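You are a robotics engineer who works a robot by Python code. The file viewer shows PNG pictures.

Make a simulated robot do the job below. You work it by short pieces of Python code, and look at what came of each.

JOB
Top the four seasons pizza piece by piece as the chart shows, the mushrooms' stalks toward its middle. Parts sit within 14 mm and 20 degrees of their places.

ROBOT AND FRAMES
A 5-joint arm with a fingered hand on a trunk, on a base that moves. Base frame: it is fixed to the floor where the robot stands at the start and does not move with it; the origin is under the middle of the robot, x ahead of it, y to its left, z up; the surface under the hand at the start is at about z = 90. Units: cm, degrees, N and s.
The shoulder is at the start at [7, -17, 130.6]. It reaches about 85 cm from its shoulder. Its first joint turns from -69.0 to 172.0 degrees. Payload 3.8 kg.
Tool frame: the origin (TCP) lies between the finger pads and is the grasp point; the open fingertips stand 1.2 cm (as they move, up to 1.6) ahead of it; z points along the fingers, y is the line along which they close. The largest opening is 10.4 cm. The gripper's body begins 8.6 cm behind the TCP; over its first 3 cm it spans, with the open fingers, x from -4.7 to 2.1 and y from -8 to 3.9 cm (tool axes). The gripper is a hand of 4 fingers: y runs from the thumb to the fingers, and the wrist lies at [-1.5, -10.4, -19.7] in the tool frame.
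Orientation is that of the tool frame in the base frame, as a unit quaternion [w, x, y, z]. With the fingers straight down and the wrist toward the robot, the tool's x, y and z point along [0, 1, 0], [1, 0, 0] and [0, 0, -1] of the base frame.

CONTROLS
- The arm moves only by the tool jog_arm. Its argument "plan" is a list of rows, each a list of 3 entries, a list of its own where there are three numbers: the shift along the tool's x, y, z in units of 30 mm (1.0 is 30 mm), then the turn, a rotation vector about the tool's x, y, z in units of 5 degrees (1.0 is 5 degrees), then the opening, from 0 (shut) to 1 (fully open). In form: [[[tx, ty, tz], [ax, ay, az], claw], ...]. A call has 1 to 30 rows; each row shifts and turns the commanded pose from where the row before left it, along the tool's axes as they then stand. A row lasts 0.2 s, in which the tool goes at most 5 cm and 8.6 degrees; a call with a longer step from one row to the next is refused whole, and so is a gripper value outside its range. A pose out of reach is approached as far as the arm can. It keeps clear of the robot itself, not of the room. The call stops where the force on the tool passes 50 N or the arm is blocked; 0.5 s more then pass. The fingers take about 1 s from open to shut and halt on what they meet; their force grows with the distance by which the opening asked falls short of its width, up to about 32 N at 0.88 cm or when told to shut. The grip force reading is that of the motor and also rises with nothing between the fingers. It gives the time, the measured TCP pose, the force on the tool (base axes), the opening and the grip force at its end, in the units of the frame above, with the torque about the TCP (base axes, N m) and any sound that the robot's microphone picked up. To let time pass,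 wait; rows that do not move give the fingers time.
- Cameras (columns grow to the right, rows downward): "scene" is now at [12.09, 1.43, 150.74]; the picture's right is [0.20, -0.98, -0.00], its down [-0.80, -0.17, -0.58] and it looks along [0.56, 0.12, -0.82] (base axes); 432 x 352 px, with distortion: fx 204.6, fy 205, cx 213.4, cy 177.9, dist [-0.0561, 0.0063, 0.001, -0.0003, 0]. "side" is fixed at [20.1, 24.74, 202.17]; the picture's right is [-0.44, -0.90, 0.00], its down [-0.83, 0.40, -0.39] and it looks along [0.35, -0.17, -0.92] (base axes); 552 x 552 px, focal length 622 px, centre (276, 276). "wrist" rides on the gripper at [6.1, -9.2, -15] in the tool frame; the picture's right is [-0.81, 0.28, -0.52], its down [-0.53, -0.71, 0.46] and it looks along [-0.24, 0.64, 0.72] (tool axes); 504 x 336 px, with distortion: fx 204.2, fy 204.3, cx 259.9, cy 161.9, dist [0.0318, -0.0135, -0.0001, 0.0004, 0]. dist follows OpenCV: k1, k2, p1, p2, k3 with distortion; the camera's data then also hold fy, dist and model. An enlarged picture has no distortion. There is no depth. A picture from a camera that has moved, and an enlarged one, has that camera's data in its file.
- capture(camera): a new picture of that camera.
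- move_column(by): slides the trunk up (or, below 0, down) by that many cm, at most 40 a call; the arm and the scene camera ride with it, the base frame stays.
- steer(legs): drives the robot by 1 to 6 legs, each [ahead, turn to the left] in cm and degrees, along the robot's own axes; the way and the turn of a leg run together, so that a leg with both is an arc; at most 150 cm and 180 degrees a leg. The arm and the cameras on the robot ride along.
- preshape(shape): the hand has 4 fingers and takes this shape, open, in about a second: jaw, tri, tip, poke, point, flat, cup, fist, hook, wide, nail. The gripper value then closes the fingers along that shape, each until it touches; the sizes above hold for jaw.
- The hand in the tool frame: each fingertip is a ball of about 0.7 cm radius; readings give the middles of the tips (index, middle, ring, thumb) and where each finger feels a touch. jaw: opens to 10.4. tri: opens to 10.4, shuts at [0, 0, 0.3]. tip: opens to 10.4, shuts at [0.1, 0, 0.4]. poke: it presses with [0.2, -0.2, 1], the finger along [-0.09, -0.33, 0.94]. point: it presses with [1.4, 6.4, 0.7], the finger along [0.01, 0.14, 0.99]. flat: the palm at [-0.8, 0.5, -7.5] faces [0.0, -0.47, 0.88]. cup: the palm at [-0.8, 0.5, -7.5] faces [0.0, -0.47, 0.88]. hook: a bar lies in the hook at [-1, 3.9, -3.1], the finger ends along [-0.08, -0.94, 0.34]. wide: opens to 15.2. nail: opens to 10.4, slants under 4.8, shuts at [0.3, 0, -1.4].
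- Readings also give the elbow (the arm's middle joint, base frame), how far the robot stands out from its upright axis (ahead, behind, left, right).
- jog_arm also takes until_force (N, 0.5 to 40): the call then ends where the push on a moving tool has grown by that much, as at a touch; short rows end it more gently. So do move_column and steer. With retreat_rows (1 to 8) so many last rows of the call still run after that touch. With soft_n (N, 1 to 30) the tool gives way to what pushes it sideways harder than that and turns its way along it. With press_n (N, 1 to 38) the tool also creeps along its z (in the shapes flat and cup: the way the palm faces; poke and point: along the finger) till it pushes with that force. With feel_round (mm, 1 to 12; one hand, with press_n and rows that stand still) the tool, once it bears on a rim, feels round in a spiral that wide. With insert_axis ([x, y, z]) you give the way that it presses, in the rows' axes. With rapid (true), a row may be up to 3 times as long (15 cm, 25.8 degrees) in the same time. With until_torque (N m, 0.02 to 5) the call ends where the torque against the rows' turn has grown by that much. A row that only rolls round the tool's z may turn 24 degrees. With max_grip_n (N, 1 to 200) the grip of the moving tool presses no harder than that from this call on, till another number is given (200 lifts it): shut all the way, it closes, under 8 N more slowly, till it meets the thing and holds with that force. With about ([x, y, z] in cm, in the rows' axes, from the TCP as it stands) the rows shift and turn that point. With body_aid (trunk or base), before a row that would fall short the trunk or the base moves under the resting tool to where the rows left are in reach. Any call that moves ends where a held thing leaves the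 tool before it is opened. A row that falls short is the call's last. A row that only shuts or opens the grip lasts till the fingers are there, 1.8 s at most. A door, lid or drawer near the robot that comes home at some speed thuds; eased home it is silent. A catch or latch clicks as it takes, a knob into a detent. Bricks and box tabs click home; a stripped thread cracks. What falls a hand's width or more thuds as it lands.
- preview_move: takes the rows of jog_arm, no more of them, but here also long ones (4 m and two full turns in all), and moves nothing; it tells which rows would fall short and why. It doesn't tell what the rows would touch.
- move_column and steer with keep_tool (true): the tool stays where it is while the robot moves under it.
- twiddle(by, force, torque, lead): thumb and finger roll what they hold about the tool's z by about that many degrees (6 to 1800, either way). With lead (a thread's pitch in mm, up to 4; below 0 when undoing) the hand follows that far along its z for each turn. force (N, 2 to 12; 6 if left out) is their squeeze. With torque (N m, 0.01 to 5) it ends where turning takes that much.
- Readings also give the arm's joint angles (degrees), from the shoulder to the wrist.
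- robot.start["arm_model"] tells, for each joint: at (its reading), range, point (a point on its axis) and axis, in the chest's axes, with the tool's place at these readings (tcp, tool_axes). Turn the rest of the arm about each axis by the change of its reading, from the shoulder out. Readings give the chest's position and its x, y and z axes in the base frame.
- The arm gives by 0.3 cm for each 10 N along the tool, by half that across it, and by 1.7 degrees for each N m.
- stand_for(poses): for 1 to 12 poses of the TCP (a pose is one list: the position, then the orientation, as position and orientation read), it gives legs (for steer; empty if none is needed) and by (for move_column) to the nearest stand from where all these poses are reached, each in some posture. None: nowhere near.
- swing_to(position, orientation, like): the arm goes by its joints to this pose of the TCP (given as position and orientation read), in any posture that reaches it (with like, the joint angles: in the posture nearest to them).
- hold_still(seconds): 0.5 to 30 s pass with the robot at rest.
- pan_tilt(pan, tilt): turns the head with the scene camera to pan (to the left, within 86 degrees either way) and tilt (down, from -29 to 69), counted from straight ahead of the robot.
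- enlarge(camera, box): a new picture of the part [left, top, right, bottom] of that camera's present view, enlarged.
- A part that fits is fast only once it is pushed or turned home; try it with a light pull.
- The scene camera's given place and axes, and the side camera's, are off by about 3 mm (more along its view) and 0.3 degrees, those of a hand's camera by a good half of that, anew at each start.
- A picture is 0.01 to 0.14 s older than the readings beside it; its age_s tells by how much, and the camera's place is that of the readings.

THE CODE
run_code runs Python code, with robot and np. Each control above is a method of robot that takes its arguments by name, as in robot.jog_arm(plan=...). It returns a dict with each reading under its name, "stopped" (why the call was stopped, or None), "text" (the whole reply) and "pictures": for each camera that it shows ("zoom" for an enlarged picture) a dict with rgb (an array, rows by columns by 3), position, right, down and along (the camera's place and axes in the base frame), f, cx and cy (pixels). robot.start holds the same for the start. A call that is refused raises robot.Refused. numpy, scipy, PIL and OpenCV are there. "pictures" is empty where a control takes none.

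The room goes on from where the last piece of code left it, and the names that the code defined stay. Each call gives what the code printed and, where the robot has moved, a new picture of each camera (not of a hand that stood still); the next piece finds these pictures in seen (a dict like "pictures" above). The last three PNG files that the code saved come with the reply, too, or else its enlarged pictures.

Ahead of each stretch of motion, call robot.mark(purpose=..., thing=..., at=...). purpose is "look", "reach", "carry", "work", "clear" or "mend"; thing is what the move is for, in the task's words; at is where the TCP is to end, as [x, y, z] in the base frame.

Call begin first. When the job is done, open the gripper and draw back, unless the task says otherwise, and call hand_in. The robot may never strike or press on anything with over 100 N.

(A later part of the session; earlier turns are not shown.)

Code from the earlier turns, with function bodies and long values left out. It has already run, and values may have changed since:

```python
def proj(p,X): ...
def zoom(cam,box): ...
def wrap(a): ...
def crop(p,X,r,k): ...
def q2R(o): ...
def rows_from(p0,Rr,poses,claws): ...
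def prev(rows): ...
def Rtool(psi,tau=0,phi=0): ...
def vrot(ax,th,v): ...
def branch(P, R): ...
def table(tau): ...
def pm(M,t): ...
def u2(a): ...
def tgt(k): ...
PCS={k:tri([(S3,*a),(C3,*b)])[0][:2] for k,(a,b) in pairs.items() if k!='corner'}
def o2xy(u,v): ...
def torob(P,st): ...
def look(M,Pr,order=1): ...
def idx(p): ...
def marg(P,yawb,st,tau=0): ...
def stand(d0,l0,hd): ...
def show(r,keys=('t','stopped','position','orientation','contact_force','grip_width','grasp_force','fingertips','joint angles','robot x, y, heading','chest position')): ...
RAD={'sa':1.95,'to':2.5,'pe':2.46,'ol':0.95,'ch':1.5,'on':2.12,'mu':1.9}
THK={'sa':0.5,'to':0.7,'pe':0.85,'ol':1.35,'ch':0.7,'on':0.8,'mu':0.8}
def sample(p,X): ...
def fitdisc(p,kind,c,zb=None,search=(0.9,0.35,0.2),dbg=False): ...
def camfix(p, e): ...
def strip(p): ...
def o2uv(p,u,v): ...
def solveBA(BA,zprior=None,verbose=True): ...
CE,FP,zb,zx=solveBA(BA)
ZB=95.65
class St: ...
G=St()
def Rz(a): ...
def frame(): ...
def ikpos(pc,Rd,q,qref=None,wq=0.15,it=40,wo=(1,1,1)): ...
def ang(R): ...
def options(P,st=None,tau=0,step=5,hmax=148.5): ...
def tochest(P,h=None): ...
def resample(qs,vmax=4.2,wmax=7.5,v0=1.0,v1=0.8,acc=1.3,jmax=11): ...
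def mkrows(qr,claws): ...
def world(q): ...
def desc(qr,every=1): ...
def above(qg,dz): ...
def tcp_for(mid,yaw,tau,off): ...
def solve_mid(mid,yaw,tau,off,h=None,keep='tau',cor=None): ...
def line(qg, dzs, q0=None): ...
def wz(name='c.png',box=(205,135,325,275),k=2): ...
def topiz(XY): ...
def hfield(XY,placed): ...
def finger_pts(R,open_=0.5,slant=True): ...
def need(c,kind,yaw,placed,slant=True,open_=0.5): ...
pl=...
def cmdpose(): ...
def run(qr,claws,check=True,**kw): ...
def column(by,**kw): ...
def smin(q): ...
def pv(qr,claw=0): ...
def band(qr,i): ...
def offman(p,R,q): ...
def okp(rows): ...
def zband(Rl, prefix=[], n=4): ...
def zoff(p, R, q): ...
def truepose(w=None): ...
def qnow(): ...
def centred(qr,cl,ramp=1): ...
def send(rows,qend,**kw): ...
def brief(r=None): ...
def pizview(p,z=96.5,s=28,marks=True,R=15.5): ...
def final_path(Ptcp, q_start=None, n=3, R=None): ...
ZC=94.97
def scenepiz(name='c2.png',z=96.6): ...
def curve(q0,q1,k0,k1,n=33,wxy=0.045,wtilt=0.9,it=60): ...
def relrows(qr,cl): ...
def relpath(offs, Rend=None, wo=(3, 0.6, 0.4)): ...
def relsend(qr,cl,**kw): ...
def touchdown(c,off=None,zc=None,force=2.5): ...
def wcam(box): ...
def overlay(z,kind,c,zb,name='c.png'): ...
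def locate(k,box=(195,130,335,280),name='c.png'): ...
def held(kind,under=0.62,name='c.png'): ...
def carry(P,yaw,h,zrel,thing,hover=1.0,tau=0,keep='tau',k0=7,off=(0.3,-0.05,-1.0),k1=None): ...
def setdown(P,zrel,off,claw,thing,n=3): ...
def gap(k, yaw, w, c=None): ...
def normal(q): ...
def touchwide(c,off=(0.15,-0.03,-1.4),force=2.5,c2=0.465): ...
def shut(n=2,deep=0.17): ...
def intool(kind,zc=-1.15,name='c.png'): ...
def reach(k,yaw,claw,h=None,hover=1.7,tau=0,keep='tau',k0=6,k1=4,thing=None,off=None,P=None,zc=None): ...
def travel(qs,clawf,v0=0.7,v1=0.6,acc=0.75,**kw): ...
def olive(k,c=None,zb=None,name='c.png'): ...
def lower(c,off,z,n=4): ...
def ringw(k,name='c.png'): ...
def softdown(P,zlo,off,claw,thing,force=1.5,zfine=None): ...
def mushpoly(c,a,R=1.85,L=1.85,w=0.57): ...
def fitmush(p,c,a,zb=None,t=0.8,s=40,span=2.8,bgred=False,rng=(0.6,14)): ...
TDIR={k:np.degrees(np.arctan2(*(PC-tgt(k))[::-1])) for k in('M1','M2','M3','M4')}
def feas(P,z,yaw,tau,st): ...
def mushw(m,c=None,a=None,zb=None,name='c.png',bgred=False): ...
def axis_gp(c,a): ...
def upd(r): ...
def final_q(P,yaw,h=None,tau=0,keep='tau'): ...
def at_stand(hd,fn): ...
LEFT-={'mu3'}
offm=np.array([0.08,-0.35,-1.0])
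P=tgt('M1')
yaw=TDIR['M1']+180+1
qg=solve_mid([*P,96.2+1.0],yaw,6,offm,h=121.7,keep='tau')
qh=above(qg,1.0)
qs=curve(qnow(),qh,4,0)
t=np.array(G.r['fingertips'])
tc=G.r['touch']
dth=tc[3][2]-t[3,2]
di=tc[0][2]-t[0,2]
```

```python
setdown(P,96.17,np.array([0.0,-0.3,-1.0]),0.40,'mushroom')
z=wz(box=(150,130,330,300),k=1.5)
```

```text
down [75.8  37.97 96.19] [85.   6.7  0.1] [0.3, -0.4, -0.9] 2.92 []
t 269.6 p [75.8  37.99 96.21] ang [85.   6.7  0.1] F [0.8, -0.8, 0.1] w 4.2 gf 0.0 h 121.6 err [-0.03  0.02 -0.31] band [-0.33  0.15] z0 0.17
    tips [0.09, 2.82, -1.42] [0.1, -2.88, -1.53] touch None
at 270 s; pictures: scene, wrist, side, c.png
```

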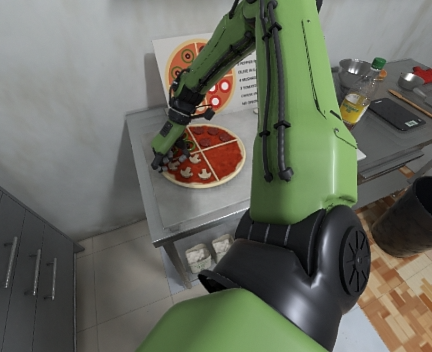

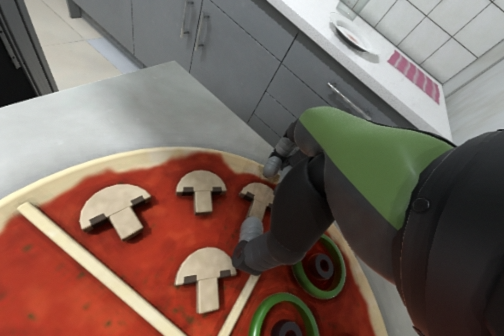

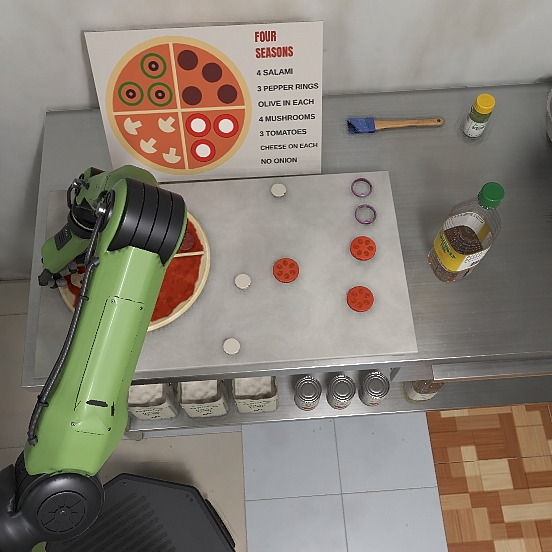

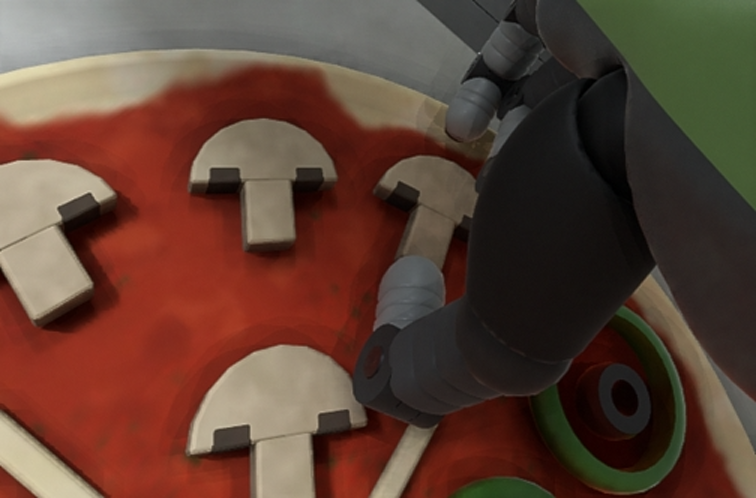

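```python
ps=robot.capture(camera='side')['pictures']['side']
for k in sorted(LEFT):
    uv=proj(ps,[*PCS[k],ZB])[0]; z=camfix(zoom('side',list(np.r_[uv-40,uv+40])),CE['side'])
    f=fitdisc(z,k[:2],PCS[k]); print(k,PCS[k].round(2),(f['c']-PCS[k]).round(2),round(f['dr'],2),f['n'])
print(RAD,THK)
for k in ('to1','to2','to3'):
    print(k,[(int(round(y)),round(float(h),1),gap(k,y,4.9)[0]) for y,h,q in options([*PCS[k],ZC],step=10)])
for k in ('T1','T2','T3'):
    print(k,tgt(k).round(1),[(int(round(y)),round(float(h),1)) for y,h,q in options([*tgt(k),96.0],step=10)])
```

```text
ch1 [77.18 -3.49] [ 0.02 -0.01] -0.07 58
ch2 [63.23 11.21] [-0.62 -0.18] -0.04 68
ch3 [52.15 18.06] [ 0.02 -0.01] -0.01 72
on1 [ 70.35 -18.51] [ 0.03 -0.02] -0.01 72
on2 [ 64.82 -16.24] [ 0.01 -0.03] -0.01 72
to1 [61.02  2.88] [ 0.01 -0.01] -0.01 69
to2 [ 58.65 -12.24] [ 0.01 -0.02] -0.01 69
to3 [49.93 -6.77] [ 0.01 -0.01] -0.01 67
{'sa': 1.91, 'to': 2.42, 'pe': 2.4, 'ol': 0.99, 'ch': 1.42, 'on': 2.06, 'mu': 1.9} {'sa': 0.5, 'to': 0.7, 'pe': 0.85, 'ol': 1.35, 'ch': 0.7, 'on': 0.8, 'mu': 0.8}
to1 [(-41, 145.4, 5.49), (-31, 146.6, 6.12), (-21, 146.7, 6.67), (-11, 146.1, 6.83), (-1, 145.0, 6.3), (9, 143.5, 5.71), (19, 141.8, 4.99), (29, 139.8, 4.17), (39, 137.7, 3.35), (49, 135.5, 2.61), (59, 133.4, 2.03)]
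to2 [(-41, 138.4, 0.4), (-31, 137.4, 0.32), (-21, 135.6, 0.46), (-11, 132.7, 0.83), (-1, 128.3, 1.44)]
to3 [(-61, 146.7, 3.26), (-21, 147.1, 2.36), (-11, 145.0, 2.76), (-1, 142.5, 3.36), (9, 139.6, 4.09), (19, 136.3, 4.92), (29, 132.6, 5.76), (39, 128.3, 6.4), (49, 121.8, 6.46)]
T1 [71.  25.6] [(-11, 138.1), (-1, 138.7), (9, 139.2), (19, 139.4), (29, 139.2), (39, 138.7), (49, 138.0), (59, 137.2), (69, 136.3), (79, 135.4), (89, 134.8)]
T2 [68.7 20.5] [(-21, 140.8), (-11, 141.7), (-1, 142.3), (9, 142.5), (19, 142.2), (29, 141.7), (39, 140.9), (49, 139.9), (59, 138.9), (69, 137.8), (79, 137.0)]
T3 [65.5 27.1] [(-21, 138.5), (-11, 140.3), (-1, 141.7), (9, 142.4), (19, 142.6), (29, 142.4), (39, 142.0), (49, 141.5), (59, 140.8), (69, 140.2)]
at 270 s; pictures: 1554_zoom.png, 1555_zoom.png, 1556_zoom.png
```

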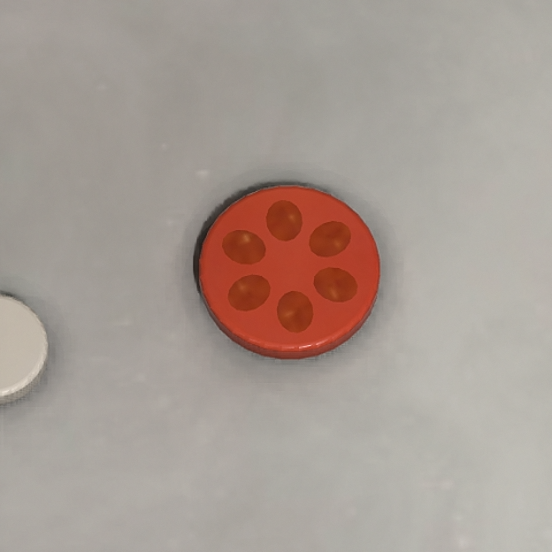

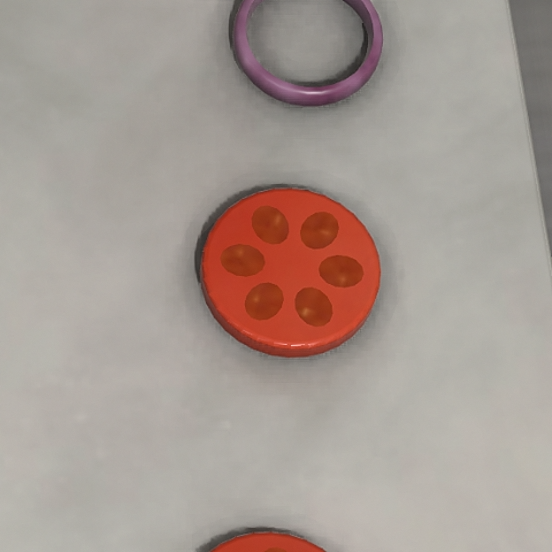

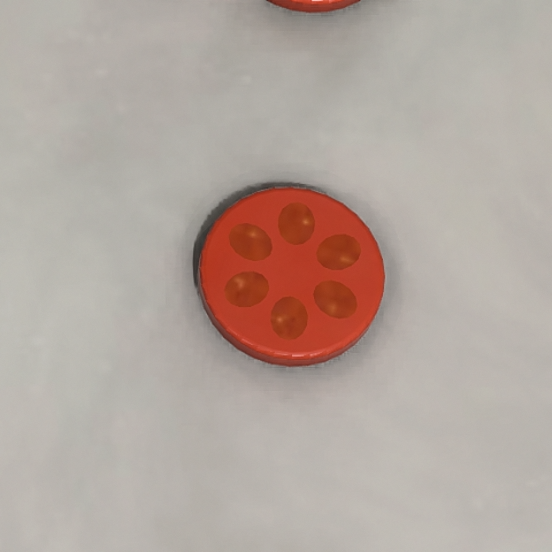

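```python
PCS['ch2']=PCS['ch2']+[-.62,-.18]
seenw=set()
for L in G.log:
    w=round(L['grip_width'],1)
    if w>4.25 and (w,L.get('touch') is None) not in seenw:
        seenw.add((w,L.get('touch') is None)); print(L['t'],L['grip_width'],L['fingertips'][0],L['fingertips'][3],L.get('touch'),np.round(L['true'][0][2],2))
base=[('sa',tgt(k),0) for k in('S1','S2','S3','S4')]+[('pe',tgt(k),0) for k in('P1','P2','P3')]+[('mu',tgt(k),0) for k in('M1','M2','M3','M4')]
pl=list(base)
for k in('T1','T2','T3'):
    print(k,[(y,round(float(need(tgt(k),'to',y,pl,open_=.2)),2)) for y in range(-30,95,10)]); pl.append(('to',tgt(k),0))
pl=list(base)
for k in('T2','T3','T1'):
    print(k,[(y,round(float(need(tgt(k),'to',y,pl,open_=.2)),2)) for y in range(-30,95,10)]); pl.append(('to',tgt(k),0))
```

```text
Traceback (most recent call last):
  File "code113", line 6, in <module>
    seenw.add((w,L.get('touch') is None)); print(L['t'],L['grip_width'],L['fingertips'][0],L['fingertips'][3],L.get('touch'),np.round(L['true'][0][2],2))
                                                                                                                                      ~^^^^^^^^
KeyError: 'true'
at 270 s; pictures: none, as the robot has not moved
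```

```python
seenw=set()
for L in G.log:
    w=round(L['grip_width'],2)
    if w>4.25 and 'true' in L and (w,L.get('touch') is None) not in seenw:
        seenw.add((w,L.get('touch') is None)); print(L['t'],L['grip_width'],L['fingertips'][0],L['fingertips'][3],L.get('touch'),np.round(L['true'][0][2],2))
base=[('sa',tgt(k),0) for k in('S1','S2','S3','S4')]+[('pe',tgt(k),0) for k in('P1','P2','P3')]+[('mu',tgt(k),0) for k in('M1','M2','M3','M4')]
pl=list(base)
for k in('T1','T2','T3'):
    print(k,[(y,round(float(need(tgt(k),'to',y,pl,open_=.2)),2)) for y in range(-30,95,10)]); pl.append(('to',tgt(k),0))
pl=list(base)
for k in('T2','T3','T1'):
    print(k,[(y,round(float(need(tgt(k),'to',y,pl,open_=.2)),2)) for y in range(-30,95,10)]); pl.append(('to',tgt(k),0))
```

```text
32.8 4.76 [0.06, 3.05, -1.39] [0.02, -3.2, -1.34] [None, None, None, [-0.38, -2.86, -0.62]] 96.12
37.6 4.81 [0.06, 3.05, -1.39] [0.06, -3.18, -1.43] None 96.29
39.8 4.78 [0.06, 3.05, -1.39] [0.06, -3.18, -1.43] [None, None, None, [-0.29, -2.59, -0.63]] 94.93
49.1 4.52 [0.11, 3.05, -1.42] [0.14, -2.99, -1.57] None 96.08
52.7 4.69 [0.14, 3.08, -1.47] [0.04, -3.14, -1.42] None 96.47
55.2 4.73 [0.14, 3.08, -1.47] [-0.01, -3.08, -1.47] [[0.5, 2.78, -0.64], None, None, None] 94.92
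62.9 4.58 [0.09, 2.94, -1.36] [0.12, -3.1, -1.48] None 96.51
66.1 4.79 [0.12, 3.13, -1.39] [0.09, -3.08, -1.48] None 96.6
68.1 4.71 [0.12, 3.13, -1.39] [0.09, -3.08, -1.48] [[0.52, 2.75, -0.54], None, None, None] 94.98
75.3 4.42 [0.03, 2.99, -1.38] [0.1, -3.12, -1.38] None 96.25
78.7 5.66 [-0.07, 3.55, -0.74] [0.01, -3.65, -0.79] None 96.9
80.1 5.24 [0.14, 2.92, -1.1] [0.03, -3.12, -1.05] None 95.53
82.2 4.84 [0.13, 3.17, -1.42] [0.07, -3.24, -1.4] [None, None, None, [-0.36, -2.67, -0.6]] 94.94
87.3 4.91 [0.14, 3.13, -1.32] [0.09, -3.16, -1.43] None 96.77
89.2 4.92 [0.14, 3.13, -1.32] [0.09, -3.16, -1.43] [[0.35, 2.74, -0.49], None, None, [-0.34, -2.69, -0.52]] 94.95
90.1 4.31 [0.1, 2.9, -1.39] [0.06, -2.93, -1.59] [[0.47, 2.48, -1.04], None, None, [-0.12, -2.33, -1.24]] 95.01
94.8 4.29 [0.1, 2.9, -1.39] [-0.01, -2.9, -1.55] [[0.31, 2.29, -1.4], None, None, [-0.1, -2.27, -1.5]] 96.97
97.0 4.9 [0.07, 3.25, -1.28] [0.0, -3.12, -1.38] None 95.97
99.7 4.89 [0.16, 3.2, -1.42] [0.09, -3.21, -1.41] None 115.17
106.8 4.87 [0.16, 3.2, -1.42] [0.09, -3.21, -1.41] [None, None, None, [-0.22, -2.72, -0.63]] 94.93
107.7 4.37 [0.01, 2.91, -1.48] [0.11, -3.08, -1.47] [[0.36, 2.59, -0.98], None, None, [-0.18, -2.39, -1.15]] 94.9
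116.6 4.92 [0.17, 3.18, -1.34] [0.03, -3.19, -1.32] None 95.99
125.1 4.83 [0.1, 3.18, -1.37] [0.08, -3.18, -1.44] None 95.01
126.2 4.28 [0.09, 2.95, -1.36] [0.12, -2.88, -1.44] [[0.34, 2.52, -0.99], None, None, [0.03, -2.35, -1.53]] 94.86
130.7 4.26 [0.1, 2.9, -1.29] [0.12, -2.88, -1.44] [[0.22, 2.36, -1.38], None, None, [0.05, -2.29, -1.45]] 113.18
135.1 4.89 [0.06, 3.26, -1.33] [0.12, -3.18, -1.38] [None, None, None, [-0.22, -3.69, -0.77]] 95.88
192.9 4.32 [0.17, 2.86, -1.45] [0.08, -2.98, -1.46] None 96.45
194.9 4.38 [0.04, 3.13, -1.47] [0.08, -2.98, -1.46] [[0.47, 2.6, -0.66], None, None, [-0.26, -2.48, -0.7]] 94.91
202.9 4.51 [0.12, 2.93, -1.44] [0.11, -3.04, -1.55] None 96.31
211.6 4.51 [0.12, 2.93, -1.44] [0.11, -3.04, -1.55] [[0.51, 2.64, -0.55], None, None, None] 94.92
T1 [(-30, 0.38), (-20, 0.38), (-10, 0.38), (0, 0.37), (10, 0.31), (20, 0.01), (30, 0.01), (40, 0.28), (50, 0.37), (60, 0.38), (70, 0.38), (80, 0.38), (90, 0.37)]
T2 [(-30, 0.26), (-20, 0.26), (-10, 0.26), (0, 0.17), (10, 0.01), (20, 0.21), (30, 0.33), (40, 0.38), (50, 0.64), (60, 0.69), (70, 0.69), (80, 0.66), (90, 0.43)]
T3 [(-30, 0.64), (-20, 0.69), (-10, 0.69), (0, 0.64), (10, 0.38), (20, 0.33), (30, 0.24), (40, 0.05), (50, 0.14), (60, 0.26), (70, 0.26), (80, 0.26), (90, 0.17)]
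T2 [(-30, 0.26), (-20, 0.26), (-10, 0.26), (0, 0.17), (10, 0.01), (20, 0.21), (30, 0.33), (40, 0.38), (50, 0.38), (60, 0.38), (70, 0.29), (80, 0.13), (90, 0.0)]
T3 [(-30, 0.13), (-20, 0.29), (-10, 0.38), (0, 0.38), (10, 0.38), (20, 0.33), (30, 0.24), (40, 0.05), (50, 0.14), (60, 0.26), (70, 0.26), (80, 0.26), (90, 0.17)]
T1 [(-30, 0.64), (-20, 0.69), (-10, 0.69), (0, 0.64), (10, 0.33), (20, 0.01), (30, 0.01), (40, 0.3), (50, 0.64), (60, 0.69), (70, 0.69), (80, 0.66), (90, 0.43)]
at 270 s; pictures: none, as the robot has not moved
```

```python
reach('to1',30,0.47,h=139.5,thing='tomato',off=[.12,-.03,-1.4])
f=locate('to1')
```

```text
goal to1 [-57.  82.  56.  46.  65.] [29.9 -0.   0. ]
   path {'tilt': 10.6, 'len': 43.5, 'D': 38.1, 'dmax': 59.4, 'zmax': 114.2}
t 276.0 p [60.96  2.86 96.49] ang [31.3  3.3 -1. ] F [0.2, -0.1, 0.1] w 4.92 gf 0.1 h 139.4 err [-0.14  0.07 -0.17] band [-0.57  0.09] z0 0.15
    tips [0.18, 3.05, -1.33] [0.12, -3.21, -1.36] touch None
seen to1 [0.02 0.  ] dr -0.02 n 48 in tool [-0.07  0.06  0.83]
at 276 s; pictures: scene, wrist, side, c.png
```

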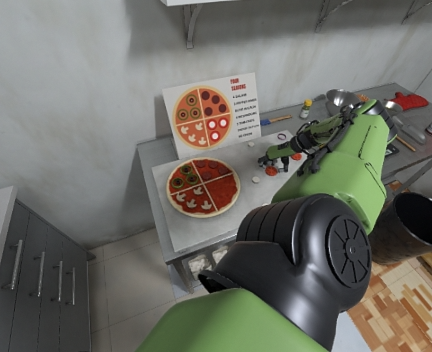

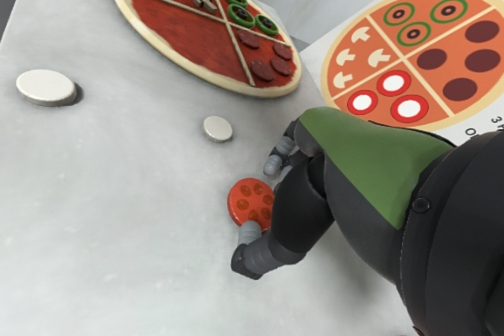

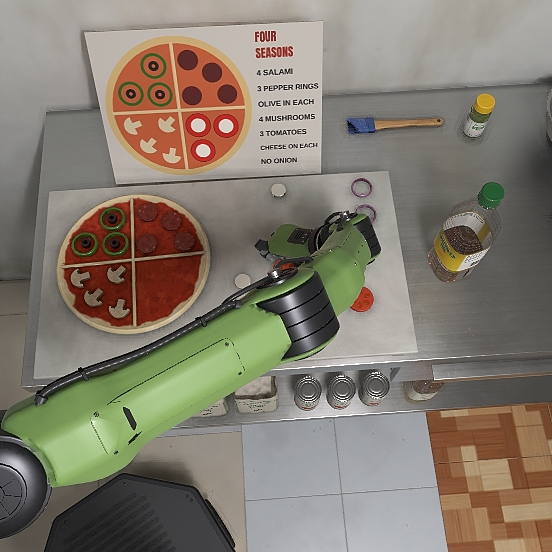

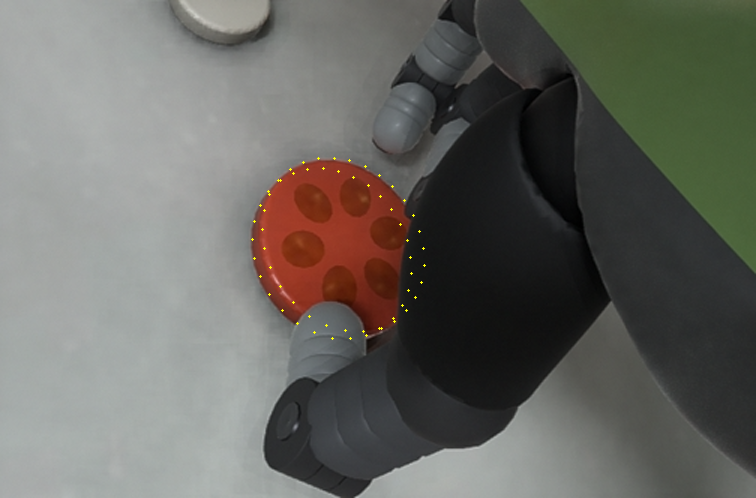

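```python
r=touchdown(f['c'],off=np.array([.12,-.04,-1.4]))
if r['stopped'] and G.p[2]<ZC+.22:
    shut(2,deep=0.13)
z=wz()
```

```text
touch at [61.18  2.78 94.99] piece in tool [ 0.17 -0.07 -0.96] [30.3  0.1 -0.1] [-0.5, 0.5, 2.0] [[0.42, 2.94, -0.53], None, None, [-0.16, -2.71, -0.63]] stopped in row 7: th []
t 278.9 p [61.18  2.76 94.88] ang [29.9 -0.2 -0.1] F [-0.5, 0.0, 3.6] w 4.47 gf 1.8 h 139.3 err [ 0.06 -0.02  0.37] band [-0.57  0.09] z0 0.07
    tips [0.12, 2.96, -1.38] [0.08, -3.03, -1.41] touch [[0.35, 2.59, -1.08], None, None, [-0.21, -2.5, -1.09]]
at 279 s; pictures: scene, wrist, side, c.png
```

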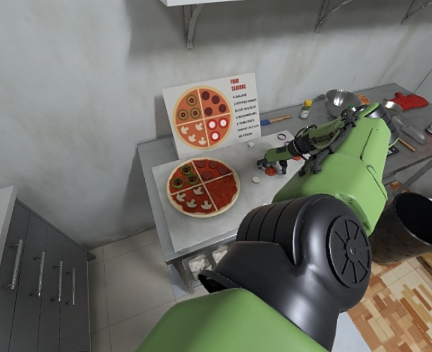

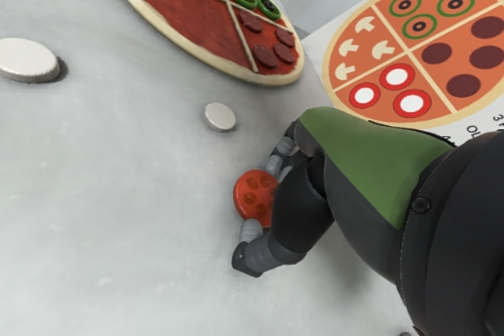

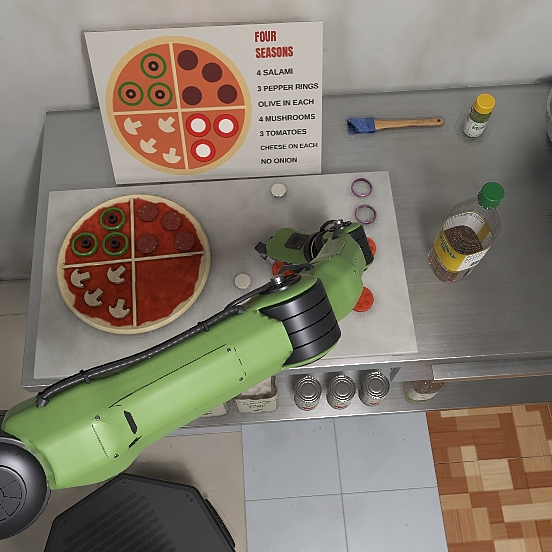

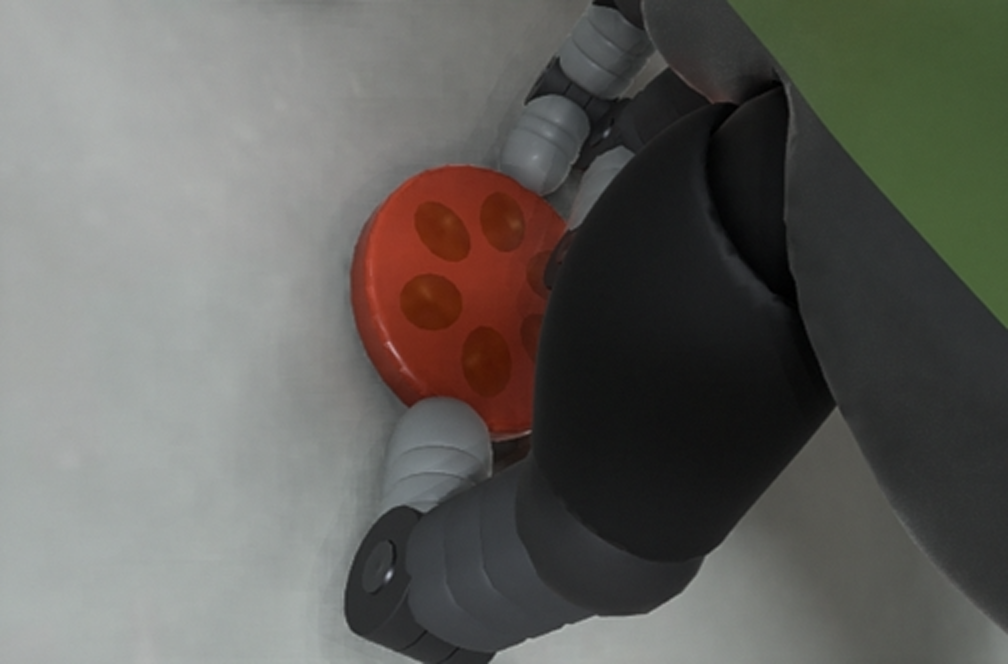

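```python
LEFT-={'to1'}
P=tgt('T1')
carry(P,25,None,95.9,'tomato',hover=1.3,tau=0,keep='yaw',k0=6,off=(.15,.05,-1.1))
Q=intool('to')
```

```text
goal [-53.  94. 106.  -9.  79.] [24.9 -3.2 -0.1]
   path {'tilt': 20.4, 'len': 37.7, 'D': 25.1, 'dmax': 65.5, 'zmax': 99.8}
t 280.9 p [71.98  9.32 99.14] ang [28.4  2.2 -0.7] F [0.5, 0.6, -0.8] w 3.38 gf 0.0 h 139.3 err [  0.9  -16.52   2.07] band [-0.27  0.15] z0 0.15
    tips [0.18, 2.11, -1.38] [0.2, -2.48, -1.47] touch None
    !! stopped in row 8 the held thing left the tool; the commanded pose is now the measured one
Traceback (most recent call last):
  File "code117", line 3, in <module>
    carry(P,25,None,95.9,'tomato',hover=1.3,tau=0,keep='yaw',k0=6,off=(.15,.05,-1.1))
    ~~~~~^^^^^^^^^^^^^^^^^^^^^^^^^^^^^^^^^^^^^^^^^^^^^^^^^^^^^^^^^^^^^^^^^^^^^^^^^^^^
  File "code50", line 38, in carry
    if G.short or r['stopped']: brief(); raise RuntimeError('carry stopped')
                                         ^^^^^^^^^^^^^^^^^^^^^^^^^^^^^^^^^^^
RuntimeError: carry stopped
at 281 s; pictures: scene, wrist, side
```

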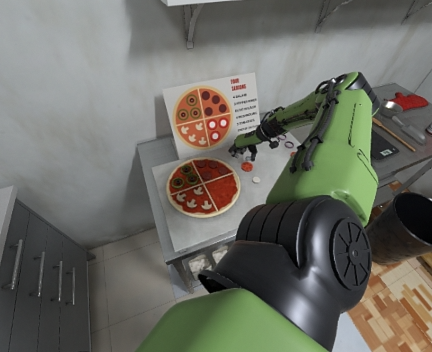

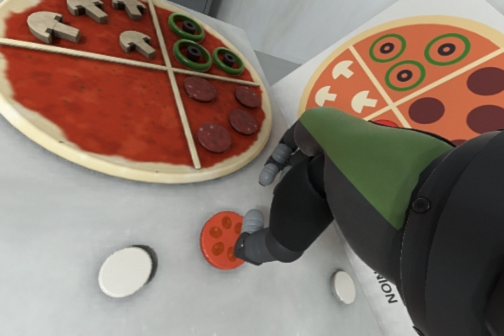

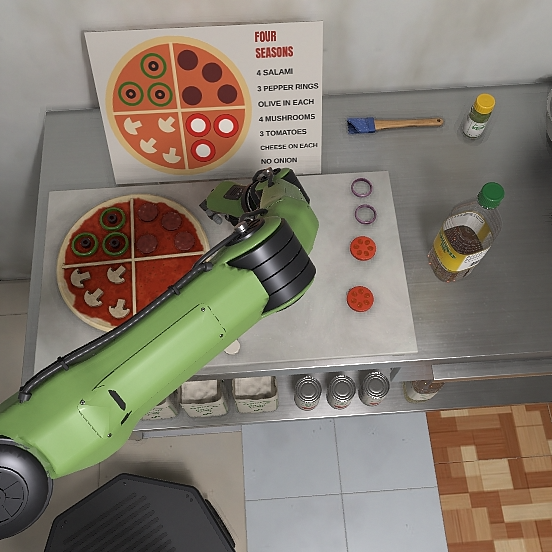

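```python
LEFT|={'to1'}
for L in G.log:
    if 20<L['t']<132 and L.get('touch') and L['touch'][0] and L['touch'][3] and 'true' in L:
        t=np.array(L['fingertips']); print(L['t'],np.round(L['true'][0][2],2),L['contact_force'][2],'w',L['grip_width'],L['grasp_force'],'tips',t[0].round(2),t[3].round(2),'idx',(np.array(L['touch'][0])-t[0]).round(2),'th',(np.array(L['touch'][3])-t[3]).round(2))
z=wcam((170,170,300,300))
d=z['along']+z['right']*((z['rgb'].shape[1]*(226-170)/130-z['cx'])/z['f'])+z['down']*((z['rgb'].shape[0]*(240-170)/130-z['cy'])/z['f'])
c0=z['position']+d*(96.3-z['position'][2])/d[2]; print(c0)
f=fitdisc(z,'to',c0[:2]); print(f); overlay(z,'to',f['c'],ZB)
```

```text
26.0 101.7 0.1 w 3.31 5.3 tips [ 0.22  2.31 -1.36] [ 0.17 -2.55 -1.5 ] idx [ 0.08 -0.45  0.26] th [-0.09  0.53  0.73]
29.0 107.55 0.0 w 3.25 5.0 tips [ 0.22  2.31 -1.36] [ 0.17 -2.55 -1.5 ] idx [-0.15 -0.36  0.58] th [-0.02  0.58  0.68]
30.5 96.69 0.2 w 3.25 5.5 tips [ 0.22  2.31 -1.36] [ 0.17 -2.55 -1.5 ] idx [-0.12 -0.37  0.59] th [-0.02  0.58  0.71]
31.5 96.05 2.8 w 3.27 4.7 tips [ 0.22  2.31 -1.36] [ 0.17 -2.55 -1.5 ] idx [-0.06 -0.38  0.58] th [-0.12  0.5   0.72]
41.3 95.02 3.8 w 3.39 3.7 tips [ 0.21  2.32 -1.4 ] [ 0.21 -2.48 -1.52] idx [ 0.1  -0.41  0.15] th [-0.19  0.52  0.61]
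41.3 95.02 3.8 w 3.39 3.7 tips [ 0.21  2.32 -1.4 ] [ 0.21 -2.48 -1.52] idx [ 0.1  -0.41  0.15] th [-0.19  0.52  0.61]
45.6 103.21 0.5 w 3.25 3.3 tips [ 0.16  2.26 -1.3 ] [ 0.04 -2.52 -1.54] idx [-0.41 -0.39  0.46] th [-0.06  0.65  0.67]
46.9 97.33 -1.4 w 3.21 3.9 tips [ 0.16  2.26 -1.3 ] [ 0.23 -2.48 -1.53] idx [-0.09 -0.31  0.67] th [-0.12  0.57  0.72]
47.8 96.12 2.0 w 3.26 3.8 tips [ 0.17  2.32 -1.46] [ 0.23 -2.48 -1.53] idx [ 0.   -0.46  0.62] th [-0.13  0.55  0.73]
56.5 94.84 3.2 w 3.45 4.0 tips [ 0.21  2.32 -1.43] [ 0.11 -2.49 -1.48] idx [ 0.05 -0.41  0.37] th [0.03 0.41 0.36]
59.0 99.78 0.6 w 3.14 4.1 tips [ 0.16  2.31 -1.25] [ 0.29 -2.45 -1.59] idx [-0.03 -0.4   0.47] th [0.01 0.49 0.61]
60.6 97.36 -0.2 w 3.26 3.2 tips [ 0.15  2.26 -1.4 ] [ 0.03 -2.56 -1.48] idx [ 0.   -0.41  0.73] th [0.3  0.68 0.41]
61.7 96.49 0.0 w 3.3 3.1 tips [ 0.15  2.26 -1.4 ] [ 0.03 -2.56 -1.48] idx [-0.1  -0.39  0.75] th [0.28 0.69 0.42]
68.8 94.96 1.3 w 3.68 2.7 tips [ 0.19  2.38 -1.33] [ 0.13 -2.63 -1.5 ] idx [ 0.08 -0.42  0.2 ] th [-0.06  0.61  0.28]
71.7 103.1 -0.1 w 3.26 3.7 tips [ 0.22  2.29 -1.4 ] [ 0.1  -2.61 -1.42] idx [-0.22 -0.51  0.38] th [-0.33  0.58  0.77]
73.0 97.03 -0.3 w 3.26 4.2 tips [ 0.22  2.29 -1.4 ] [ 0.1  -2.61 -1.42] idx [-0.26 -0.54  0.4 ] th [-0.31  0.63  0.81]
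74.0 96.27 -0.2 w 3.26 4.0 tips [ 0.22  2.29 -1.4 ] [ 0.1  -2.61 -1.42] idx [-0.23 -0.42  0.39] th [-0.37  0.59  0.68]
83.7 94.92 -0.1 w 4.23 3.4 tips [ 0.17  2.76 -1.38] [ 0.13 -2.87 -1.51] idx [-0.03 -0.48  0.02] th [-0.04  0.7   0.01]
89.2 94.95 1.4 w 4.92 0.1 tips [ 0.14  3.13 -1.32] [ 0.09 -3.16 -1.43] idx [ 0.21 -0.39  0.83] th [-0.43  0.47  0.91]
90.1 95.01 2.9 w 4.31 2.5 tips [ 0.1   2.9  -1.39] [ 0.06 -2.93 -1.59] idx [ 0.37 -0.42  0.35] th [-0.18  0.6   0.35]
90.9 95.8 0.3 w 4.31 1.9 tips [ 0.1   2.9  -1.39] [ 0.06 -2.93 -1.59] idx [ 0.08 -0.54  0.04] th [-0.03  0.61  0.05]
94.8 96.97 -0.1 w 4.29 1.7 tips [ 0.1   2.9  -1.39] [-0.01 -2.9  -1.55] idx [ 0.21 -0.61 -0.01] th [-0.09  0.63  0.05]
95.9 95.97 -0.2 w 4.29 1.7 tips [ 0.1   2.9  -1.39] [-0.01 -2.9  -1.55] idx [ 0.12 -0.64  0.  ] th [-0.04  0.56  0.03]
107.7 94.9 3.0 w 4.37 2.2 tips [ 0.01  2.91 -1.48] [ 0.11 -3.08 -1.47] idx [ 0.35 -0.32  0.5 ] th [-0.29  0.69  0.32]
112.3 113.48 -0.3 w 4.37 1.7 tips [ 0.01  2.91 -1.48] [-0.04 -2.97 -1.42] idx [ 0.19 -0.42  0.02] th [-0.09  0.6   0.02]
114.7 97.17 0.4 w 4.37 2.1 tips [ 0.01  2.91 -1.48] [-0.04 -2.97 -1.42] idx [ 0.19 -0.5   0.13] th [-0.03  0.67  0.01]
115.6 95.95 -0.9 w 4.37 2.1 tips [ 0.01  2.91 -1.48] [-0.04 -2.97 -1.42] idx [ 0.21 -0.53  0.1 ] th [-0.04  0.6   0.06]
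126.2 94.86 2.5 w 4.28 2.5 tips [ 0.09  2.95 -1.36] [ 0.12 -2.88 -1.44] idx [ 0.25 -0.43  0.37] th [-0.09  0.53 -0.09]
130.7 113.18 0.6 w 4.26 2.1 tips [ 0.1   2.9  -1.29] [ 0.12 -2.88 -1.44] idx [ 0.12 -0.54 -0.09] th [-0.07  0.59 -0.01]
[68.67997951  8.36727897 96.3       ]
{'c': array([69.44540044,  8.11253634]), 'dr': np.float64(-0.012675123628675204), 'n': 59, 'z': 96.0, 'uv': array([234.78650535, 172.7052787 ])}
at 282 s; pictures: c.png
```

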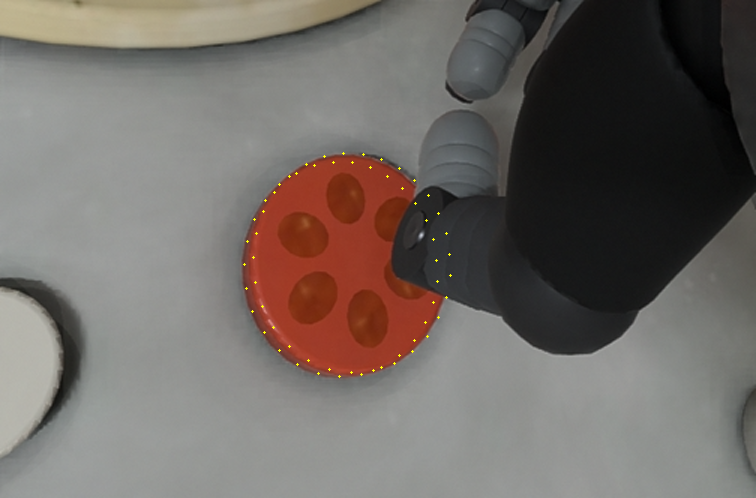

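```python
PCS['to1']=f['c'].copy()
print([(int(round(y)),round(float(h),1),q.round(0).tolist(),gap('to1',y,4.9)[0]) for y,h,q in options([*PCS['to1'],ZC],step=10)])
for k,ys in (('T1',(15,25,35)),('T2',(0,10,20)),('T3',(30,40,50))):
    for y in ys:
        for tau in (-3,0,3):
            s=feas(tgt(k),95.9,y,tau,G.st); print(k,y,tau,s and (round(float(s[0]),1),s[1].round(0)))
print(G.h,G.q)
```

```text
[(-31, 141.1, [-62.0, 94.0, 90.0, -23.0, 128.0], 0.88), (-21, 141.3, [-56.0, 88.0, 87.0, -14.0, 113.0], 0.79), (-11, 141.3, [-54.0, 86.0, 83.0, -5.0, 102.0], 0.97), (-1, 140.9, [-53.0, 85.0, 79.0, 5.0, 93.0], 1.43), (9, 140.1, [-53.0, 86.0, 75.0, 15.0, 86.0], 2.11), (19, 138.8, [-54.0, 88.0, 71.0, 25.0, 80.0], 2.88), (29, 137.3, [-55.0, 91.0, 68.0, 34.0, 74.0], 3.64), (39, 135.5, [-56.0, 93.0, 64.0, 44.0, 69.0], 4.34), (49, 133.5, [-57.0, 97.0, 60.0, 53.0, 63.0], 4.94), (59, 131.4, [-59.0, 100.0, 56.0, 62.0, 57.0], 5.48), (69, 129.4, [-61.0, 103.0, 52.0, 70.0, 51.0], 5.83)]
T1 15 -3 (139.1, array([-53.,  93., 110., -19.,  86.]))
T1 15 0 (139.3, array([-53.,  93., 108., -14.,  88.]))
T1 15 3 (139.3, array([-53.,  93., 106., -10.,  90.]))
T1 25 -3 (139.3, array([-53.,  94., 106.,  -9.,  79.]))
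T1 25 0 (139.2, array([-53.,  95., 104.,  -4.,  81.]))
T1 25 3 (139.1, array([-54.,  95., 102.,   0.,  84.]))
T1 35 -3 (139.1, array([-54.,  96., 103.,   1.,  73.]))
T1 35 0 (138.8, array([-54.,  97., 101.,   5.,  75.]))
T1 35 3 (138.5, array([-54.,  98.,  99.,   9.,  78.]))
T2 0 -3 (142.0, array([-53.,  85., 106., -23.,  90.]))
T2 0 0 (142.3, array([-53.,  84., 104., -19.,  91.]))
T2 0 3 (142.4, array([-53.,  84., 101., -14.,  93.]))
T2 10 -3 (142.3, array([-53.,  85., 102., -13.,  82.]))
T2 10 0 (142.4, array([-53.,  85., 100.,  -9.,  84.]))
T2 10 3 (142.3, array([-53.,  85.,  98.,  -5.,  86.]))
T2 20 -3 (142.3, array([-53.,  86.,  98.,  -4.,  75.]))
T2 20 0 (142.1, array([-54.,  87.,  96.,   0.,  78.]))
T2 20 3 (141.8, array([-54.,  88.,  94.,   5.,  80.]))
T3 30 -3 (142.4, array([-55.,  85., 109.,  -9.,  65.]))
T3 30 0 (142.3, array([-56.,  86., 107.,  -5.,  69.]))
T3 30 3 (142.1, array([-56.,  87., 105.,  -0.,  72.]))
T3 40 -3 (142.1, array([-57.,  88., 106.,   0.,  61.]))
T3 40 0 (141.9, array([-57.,  90., 104.,   4.,  64.]))
T3 40 3 (141.5, array([-58.,  91., 103.,   8.,  67.]))
T3 50 -3 (141.6, array([-58.,  92., 103.,   8.,  56.]))
T3 50 0 (141.3, array([-59.,  94., 101.,  12.,  59.]))
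T3 50 3 (140.9, array([-59.,  96., 100.,  16.,  62.]))
139.328 [-53.5  94.   67.8  35.8  79.5]
at 282 s; pictures: none, as the robot has not moved
```

```python
robot.mark(purpose='mend',thing='tomato',at=[69.45,8.11,95.0])
off=np.array([.1,-.03,-1.4])
qg=solve_mid([*PCS['to1'],ZC+1.4],15,0,off,keep='tau'); G.qg=qg; qh=above(qg,1.6); print(qg.round(1),ang(world(qg)[1]),ang(world(qh)[1]))
r=travel(curve(qnow(),qh,0,1.0),0.47); G.claw=0.47; brief()
f=locate('to1')
```

```text
[-53.3  87.3  73.   20.4  82.9] [14.1 -0.  -0. ] [16.7  4.5  0.6]
   path {'tilt': 4.6, 'len': 4.0, 'D': 2.8, 'dmax': 63.0, 'zmax': 99.3}
t 283.3 p [69.47  8.08 96.47] ang [16.7  4.7  0.5] F [-0.2, -0.3, 1.1] w 4.95 gf 0.0 h 139.3 err [-0.02  0.05 -0.1 ] band [-0.51  0.21] z0 0.11
    tips [0.13, 3.03, -1.28] [0.0, -3.14, -1.29] touch None
seen to1 [0.13 0.23] dr -0.01 n 51 in tool [0.16 0.18 0.83]
at 283 s; pictures: scene, wrist, side, c.png
```

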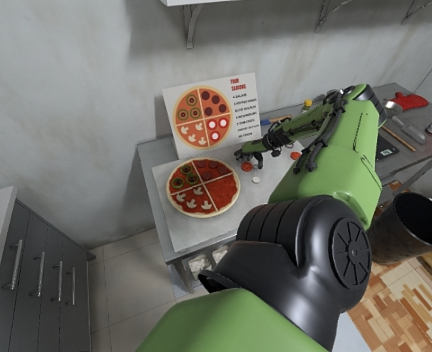

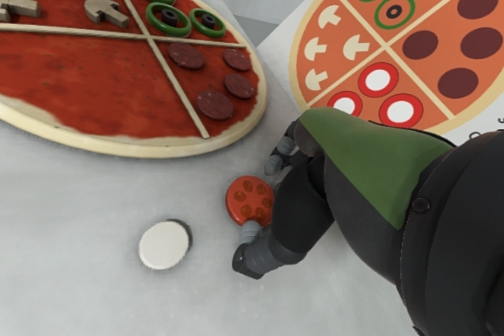

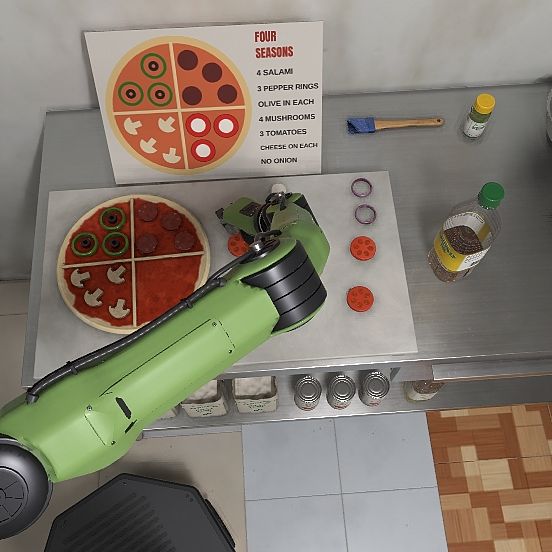

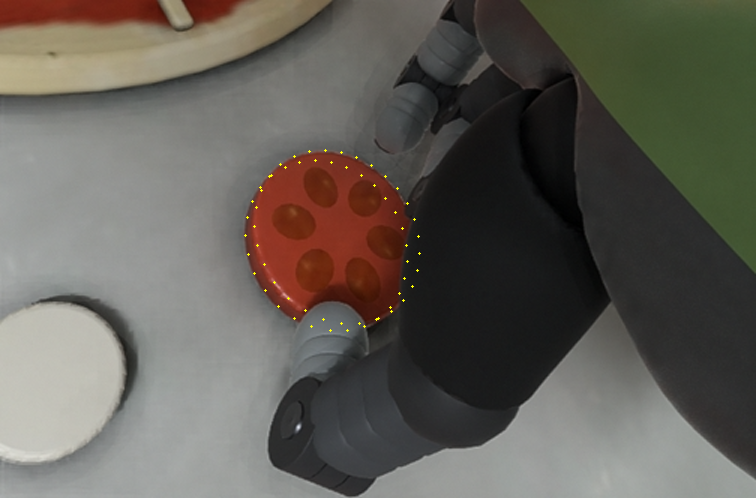

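```python
PCS['to1']=f['c'].copy()
r=touchdown(f['c'],off=np.array([.08,-.05,-1.4]))
if r['stopped'] and G.p[2]<ZC+.22:
    shut(5,deep=0.15)
z=wz()
```

```text
touch at [69.78  8.26 95.03] piece in tool [ 0.14 -0.18 -0.91] [14.2  0.3  0.3] [0.0, 0.3, 1.6] [[0.42, 2.83, -0.62], None, None, [-0.27, -2.62, -0.56]] stopped in row 7: th []
t 286.2 p [69.74  8.22 94.98] ang [13.8 -0.  -0.1] F [0.5, 0.5, 2.6] w 4.39 gf 4.9 h 139.3 err [ 0.13 -0.02  0.44] band [-0.51  0.21] z0 0.05
    tips [0.06, 2.92, -1.41] [0.12, -3.05, -1.44] touch [[0.23, 2.46, -1.15], None, None, [-0.02, -2.36, -1.05]]
at 286 s; pictures: scene, wrist, side, c.png
```

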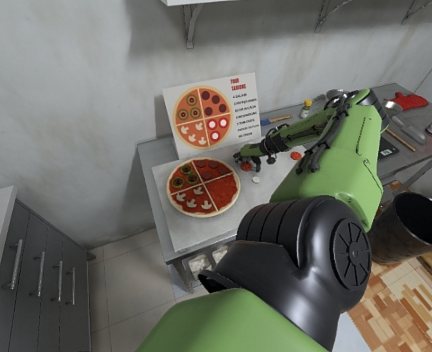

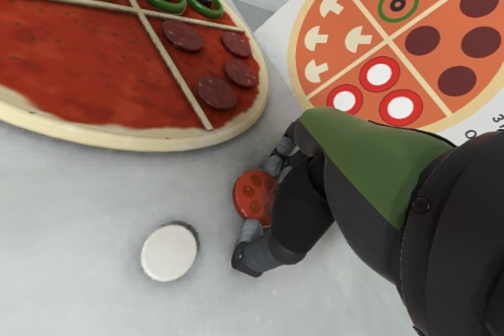

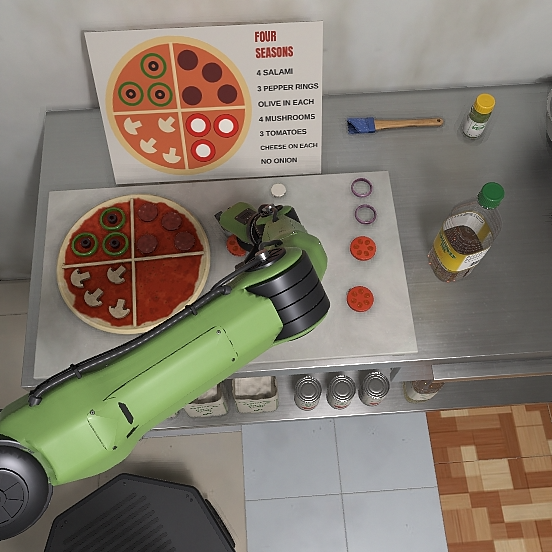

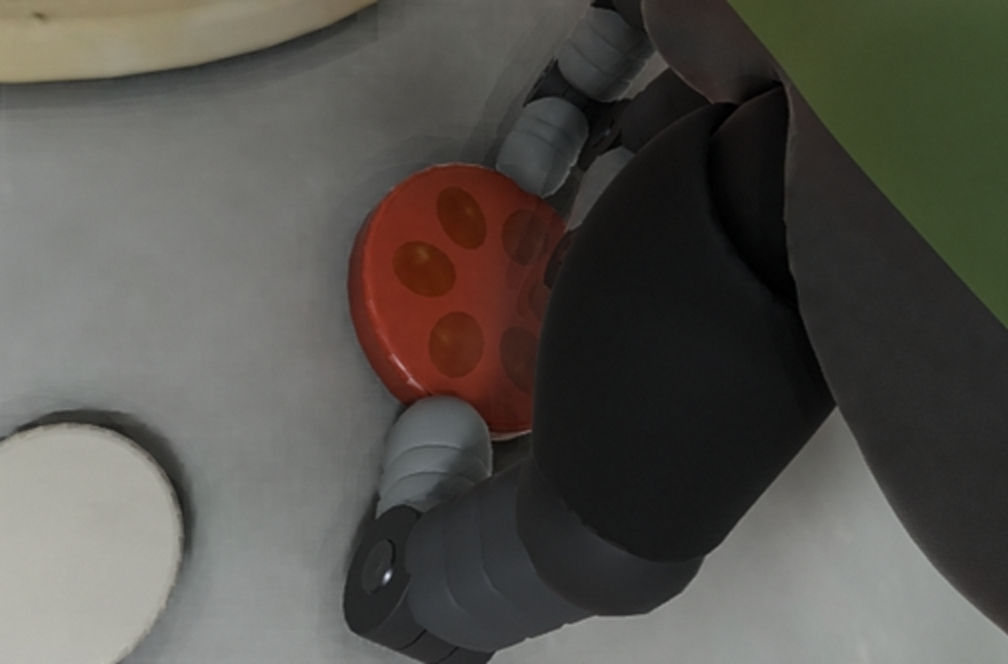

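```python
P=tgt('T1')
robot.mark(purpose='carry',thing='tomato',at=[float(P[0]),float(P[1]),95.9])
def gripinfo():
    t=np.array(G.r['fingertips']); tc=G.r.get('touch')
    if not tc or not tc[0] or not tc[3]: print('   no touch',tc); return False
    print('   idx',(np.array(tc[0])-t[0]).round(2),'th',(np.array(tc[3])-t[3]).round(2),'w',G.r['grip_width']); return True
column(2.0); brief(); gripinfo()
z=wz()
```

```text
t 287.1 p [69.69  8.1  96.79] ang [13.8 -0.  -0. ] F [0.7, -0.1, -1.0] w 4.32 gf 4.8 h 141.3 err [ 0.13 -0.02  0.44] band [-0.51  0.21] z0 0.18
    tips [0.06, 2.92, -1.41] [0.12, -3.05, -1.44] touch [[0.05, 2.38, -1.42], None, None, [0.28, -2.36, -1.45]]
   idx [-0.01 -0.54 -0.01] th [ 0.16  0.69 -0.01] w 4.32
at 287 s; pictures: scene, wrist, side, c.png
```

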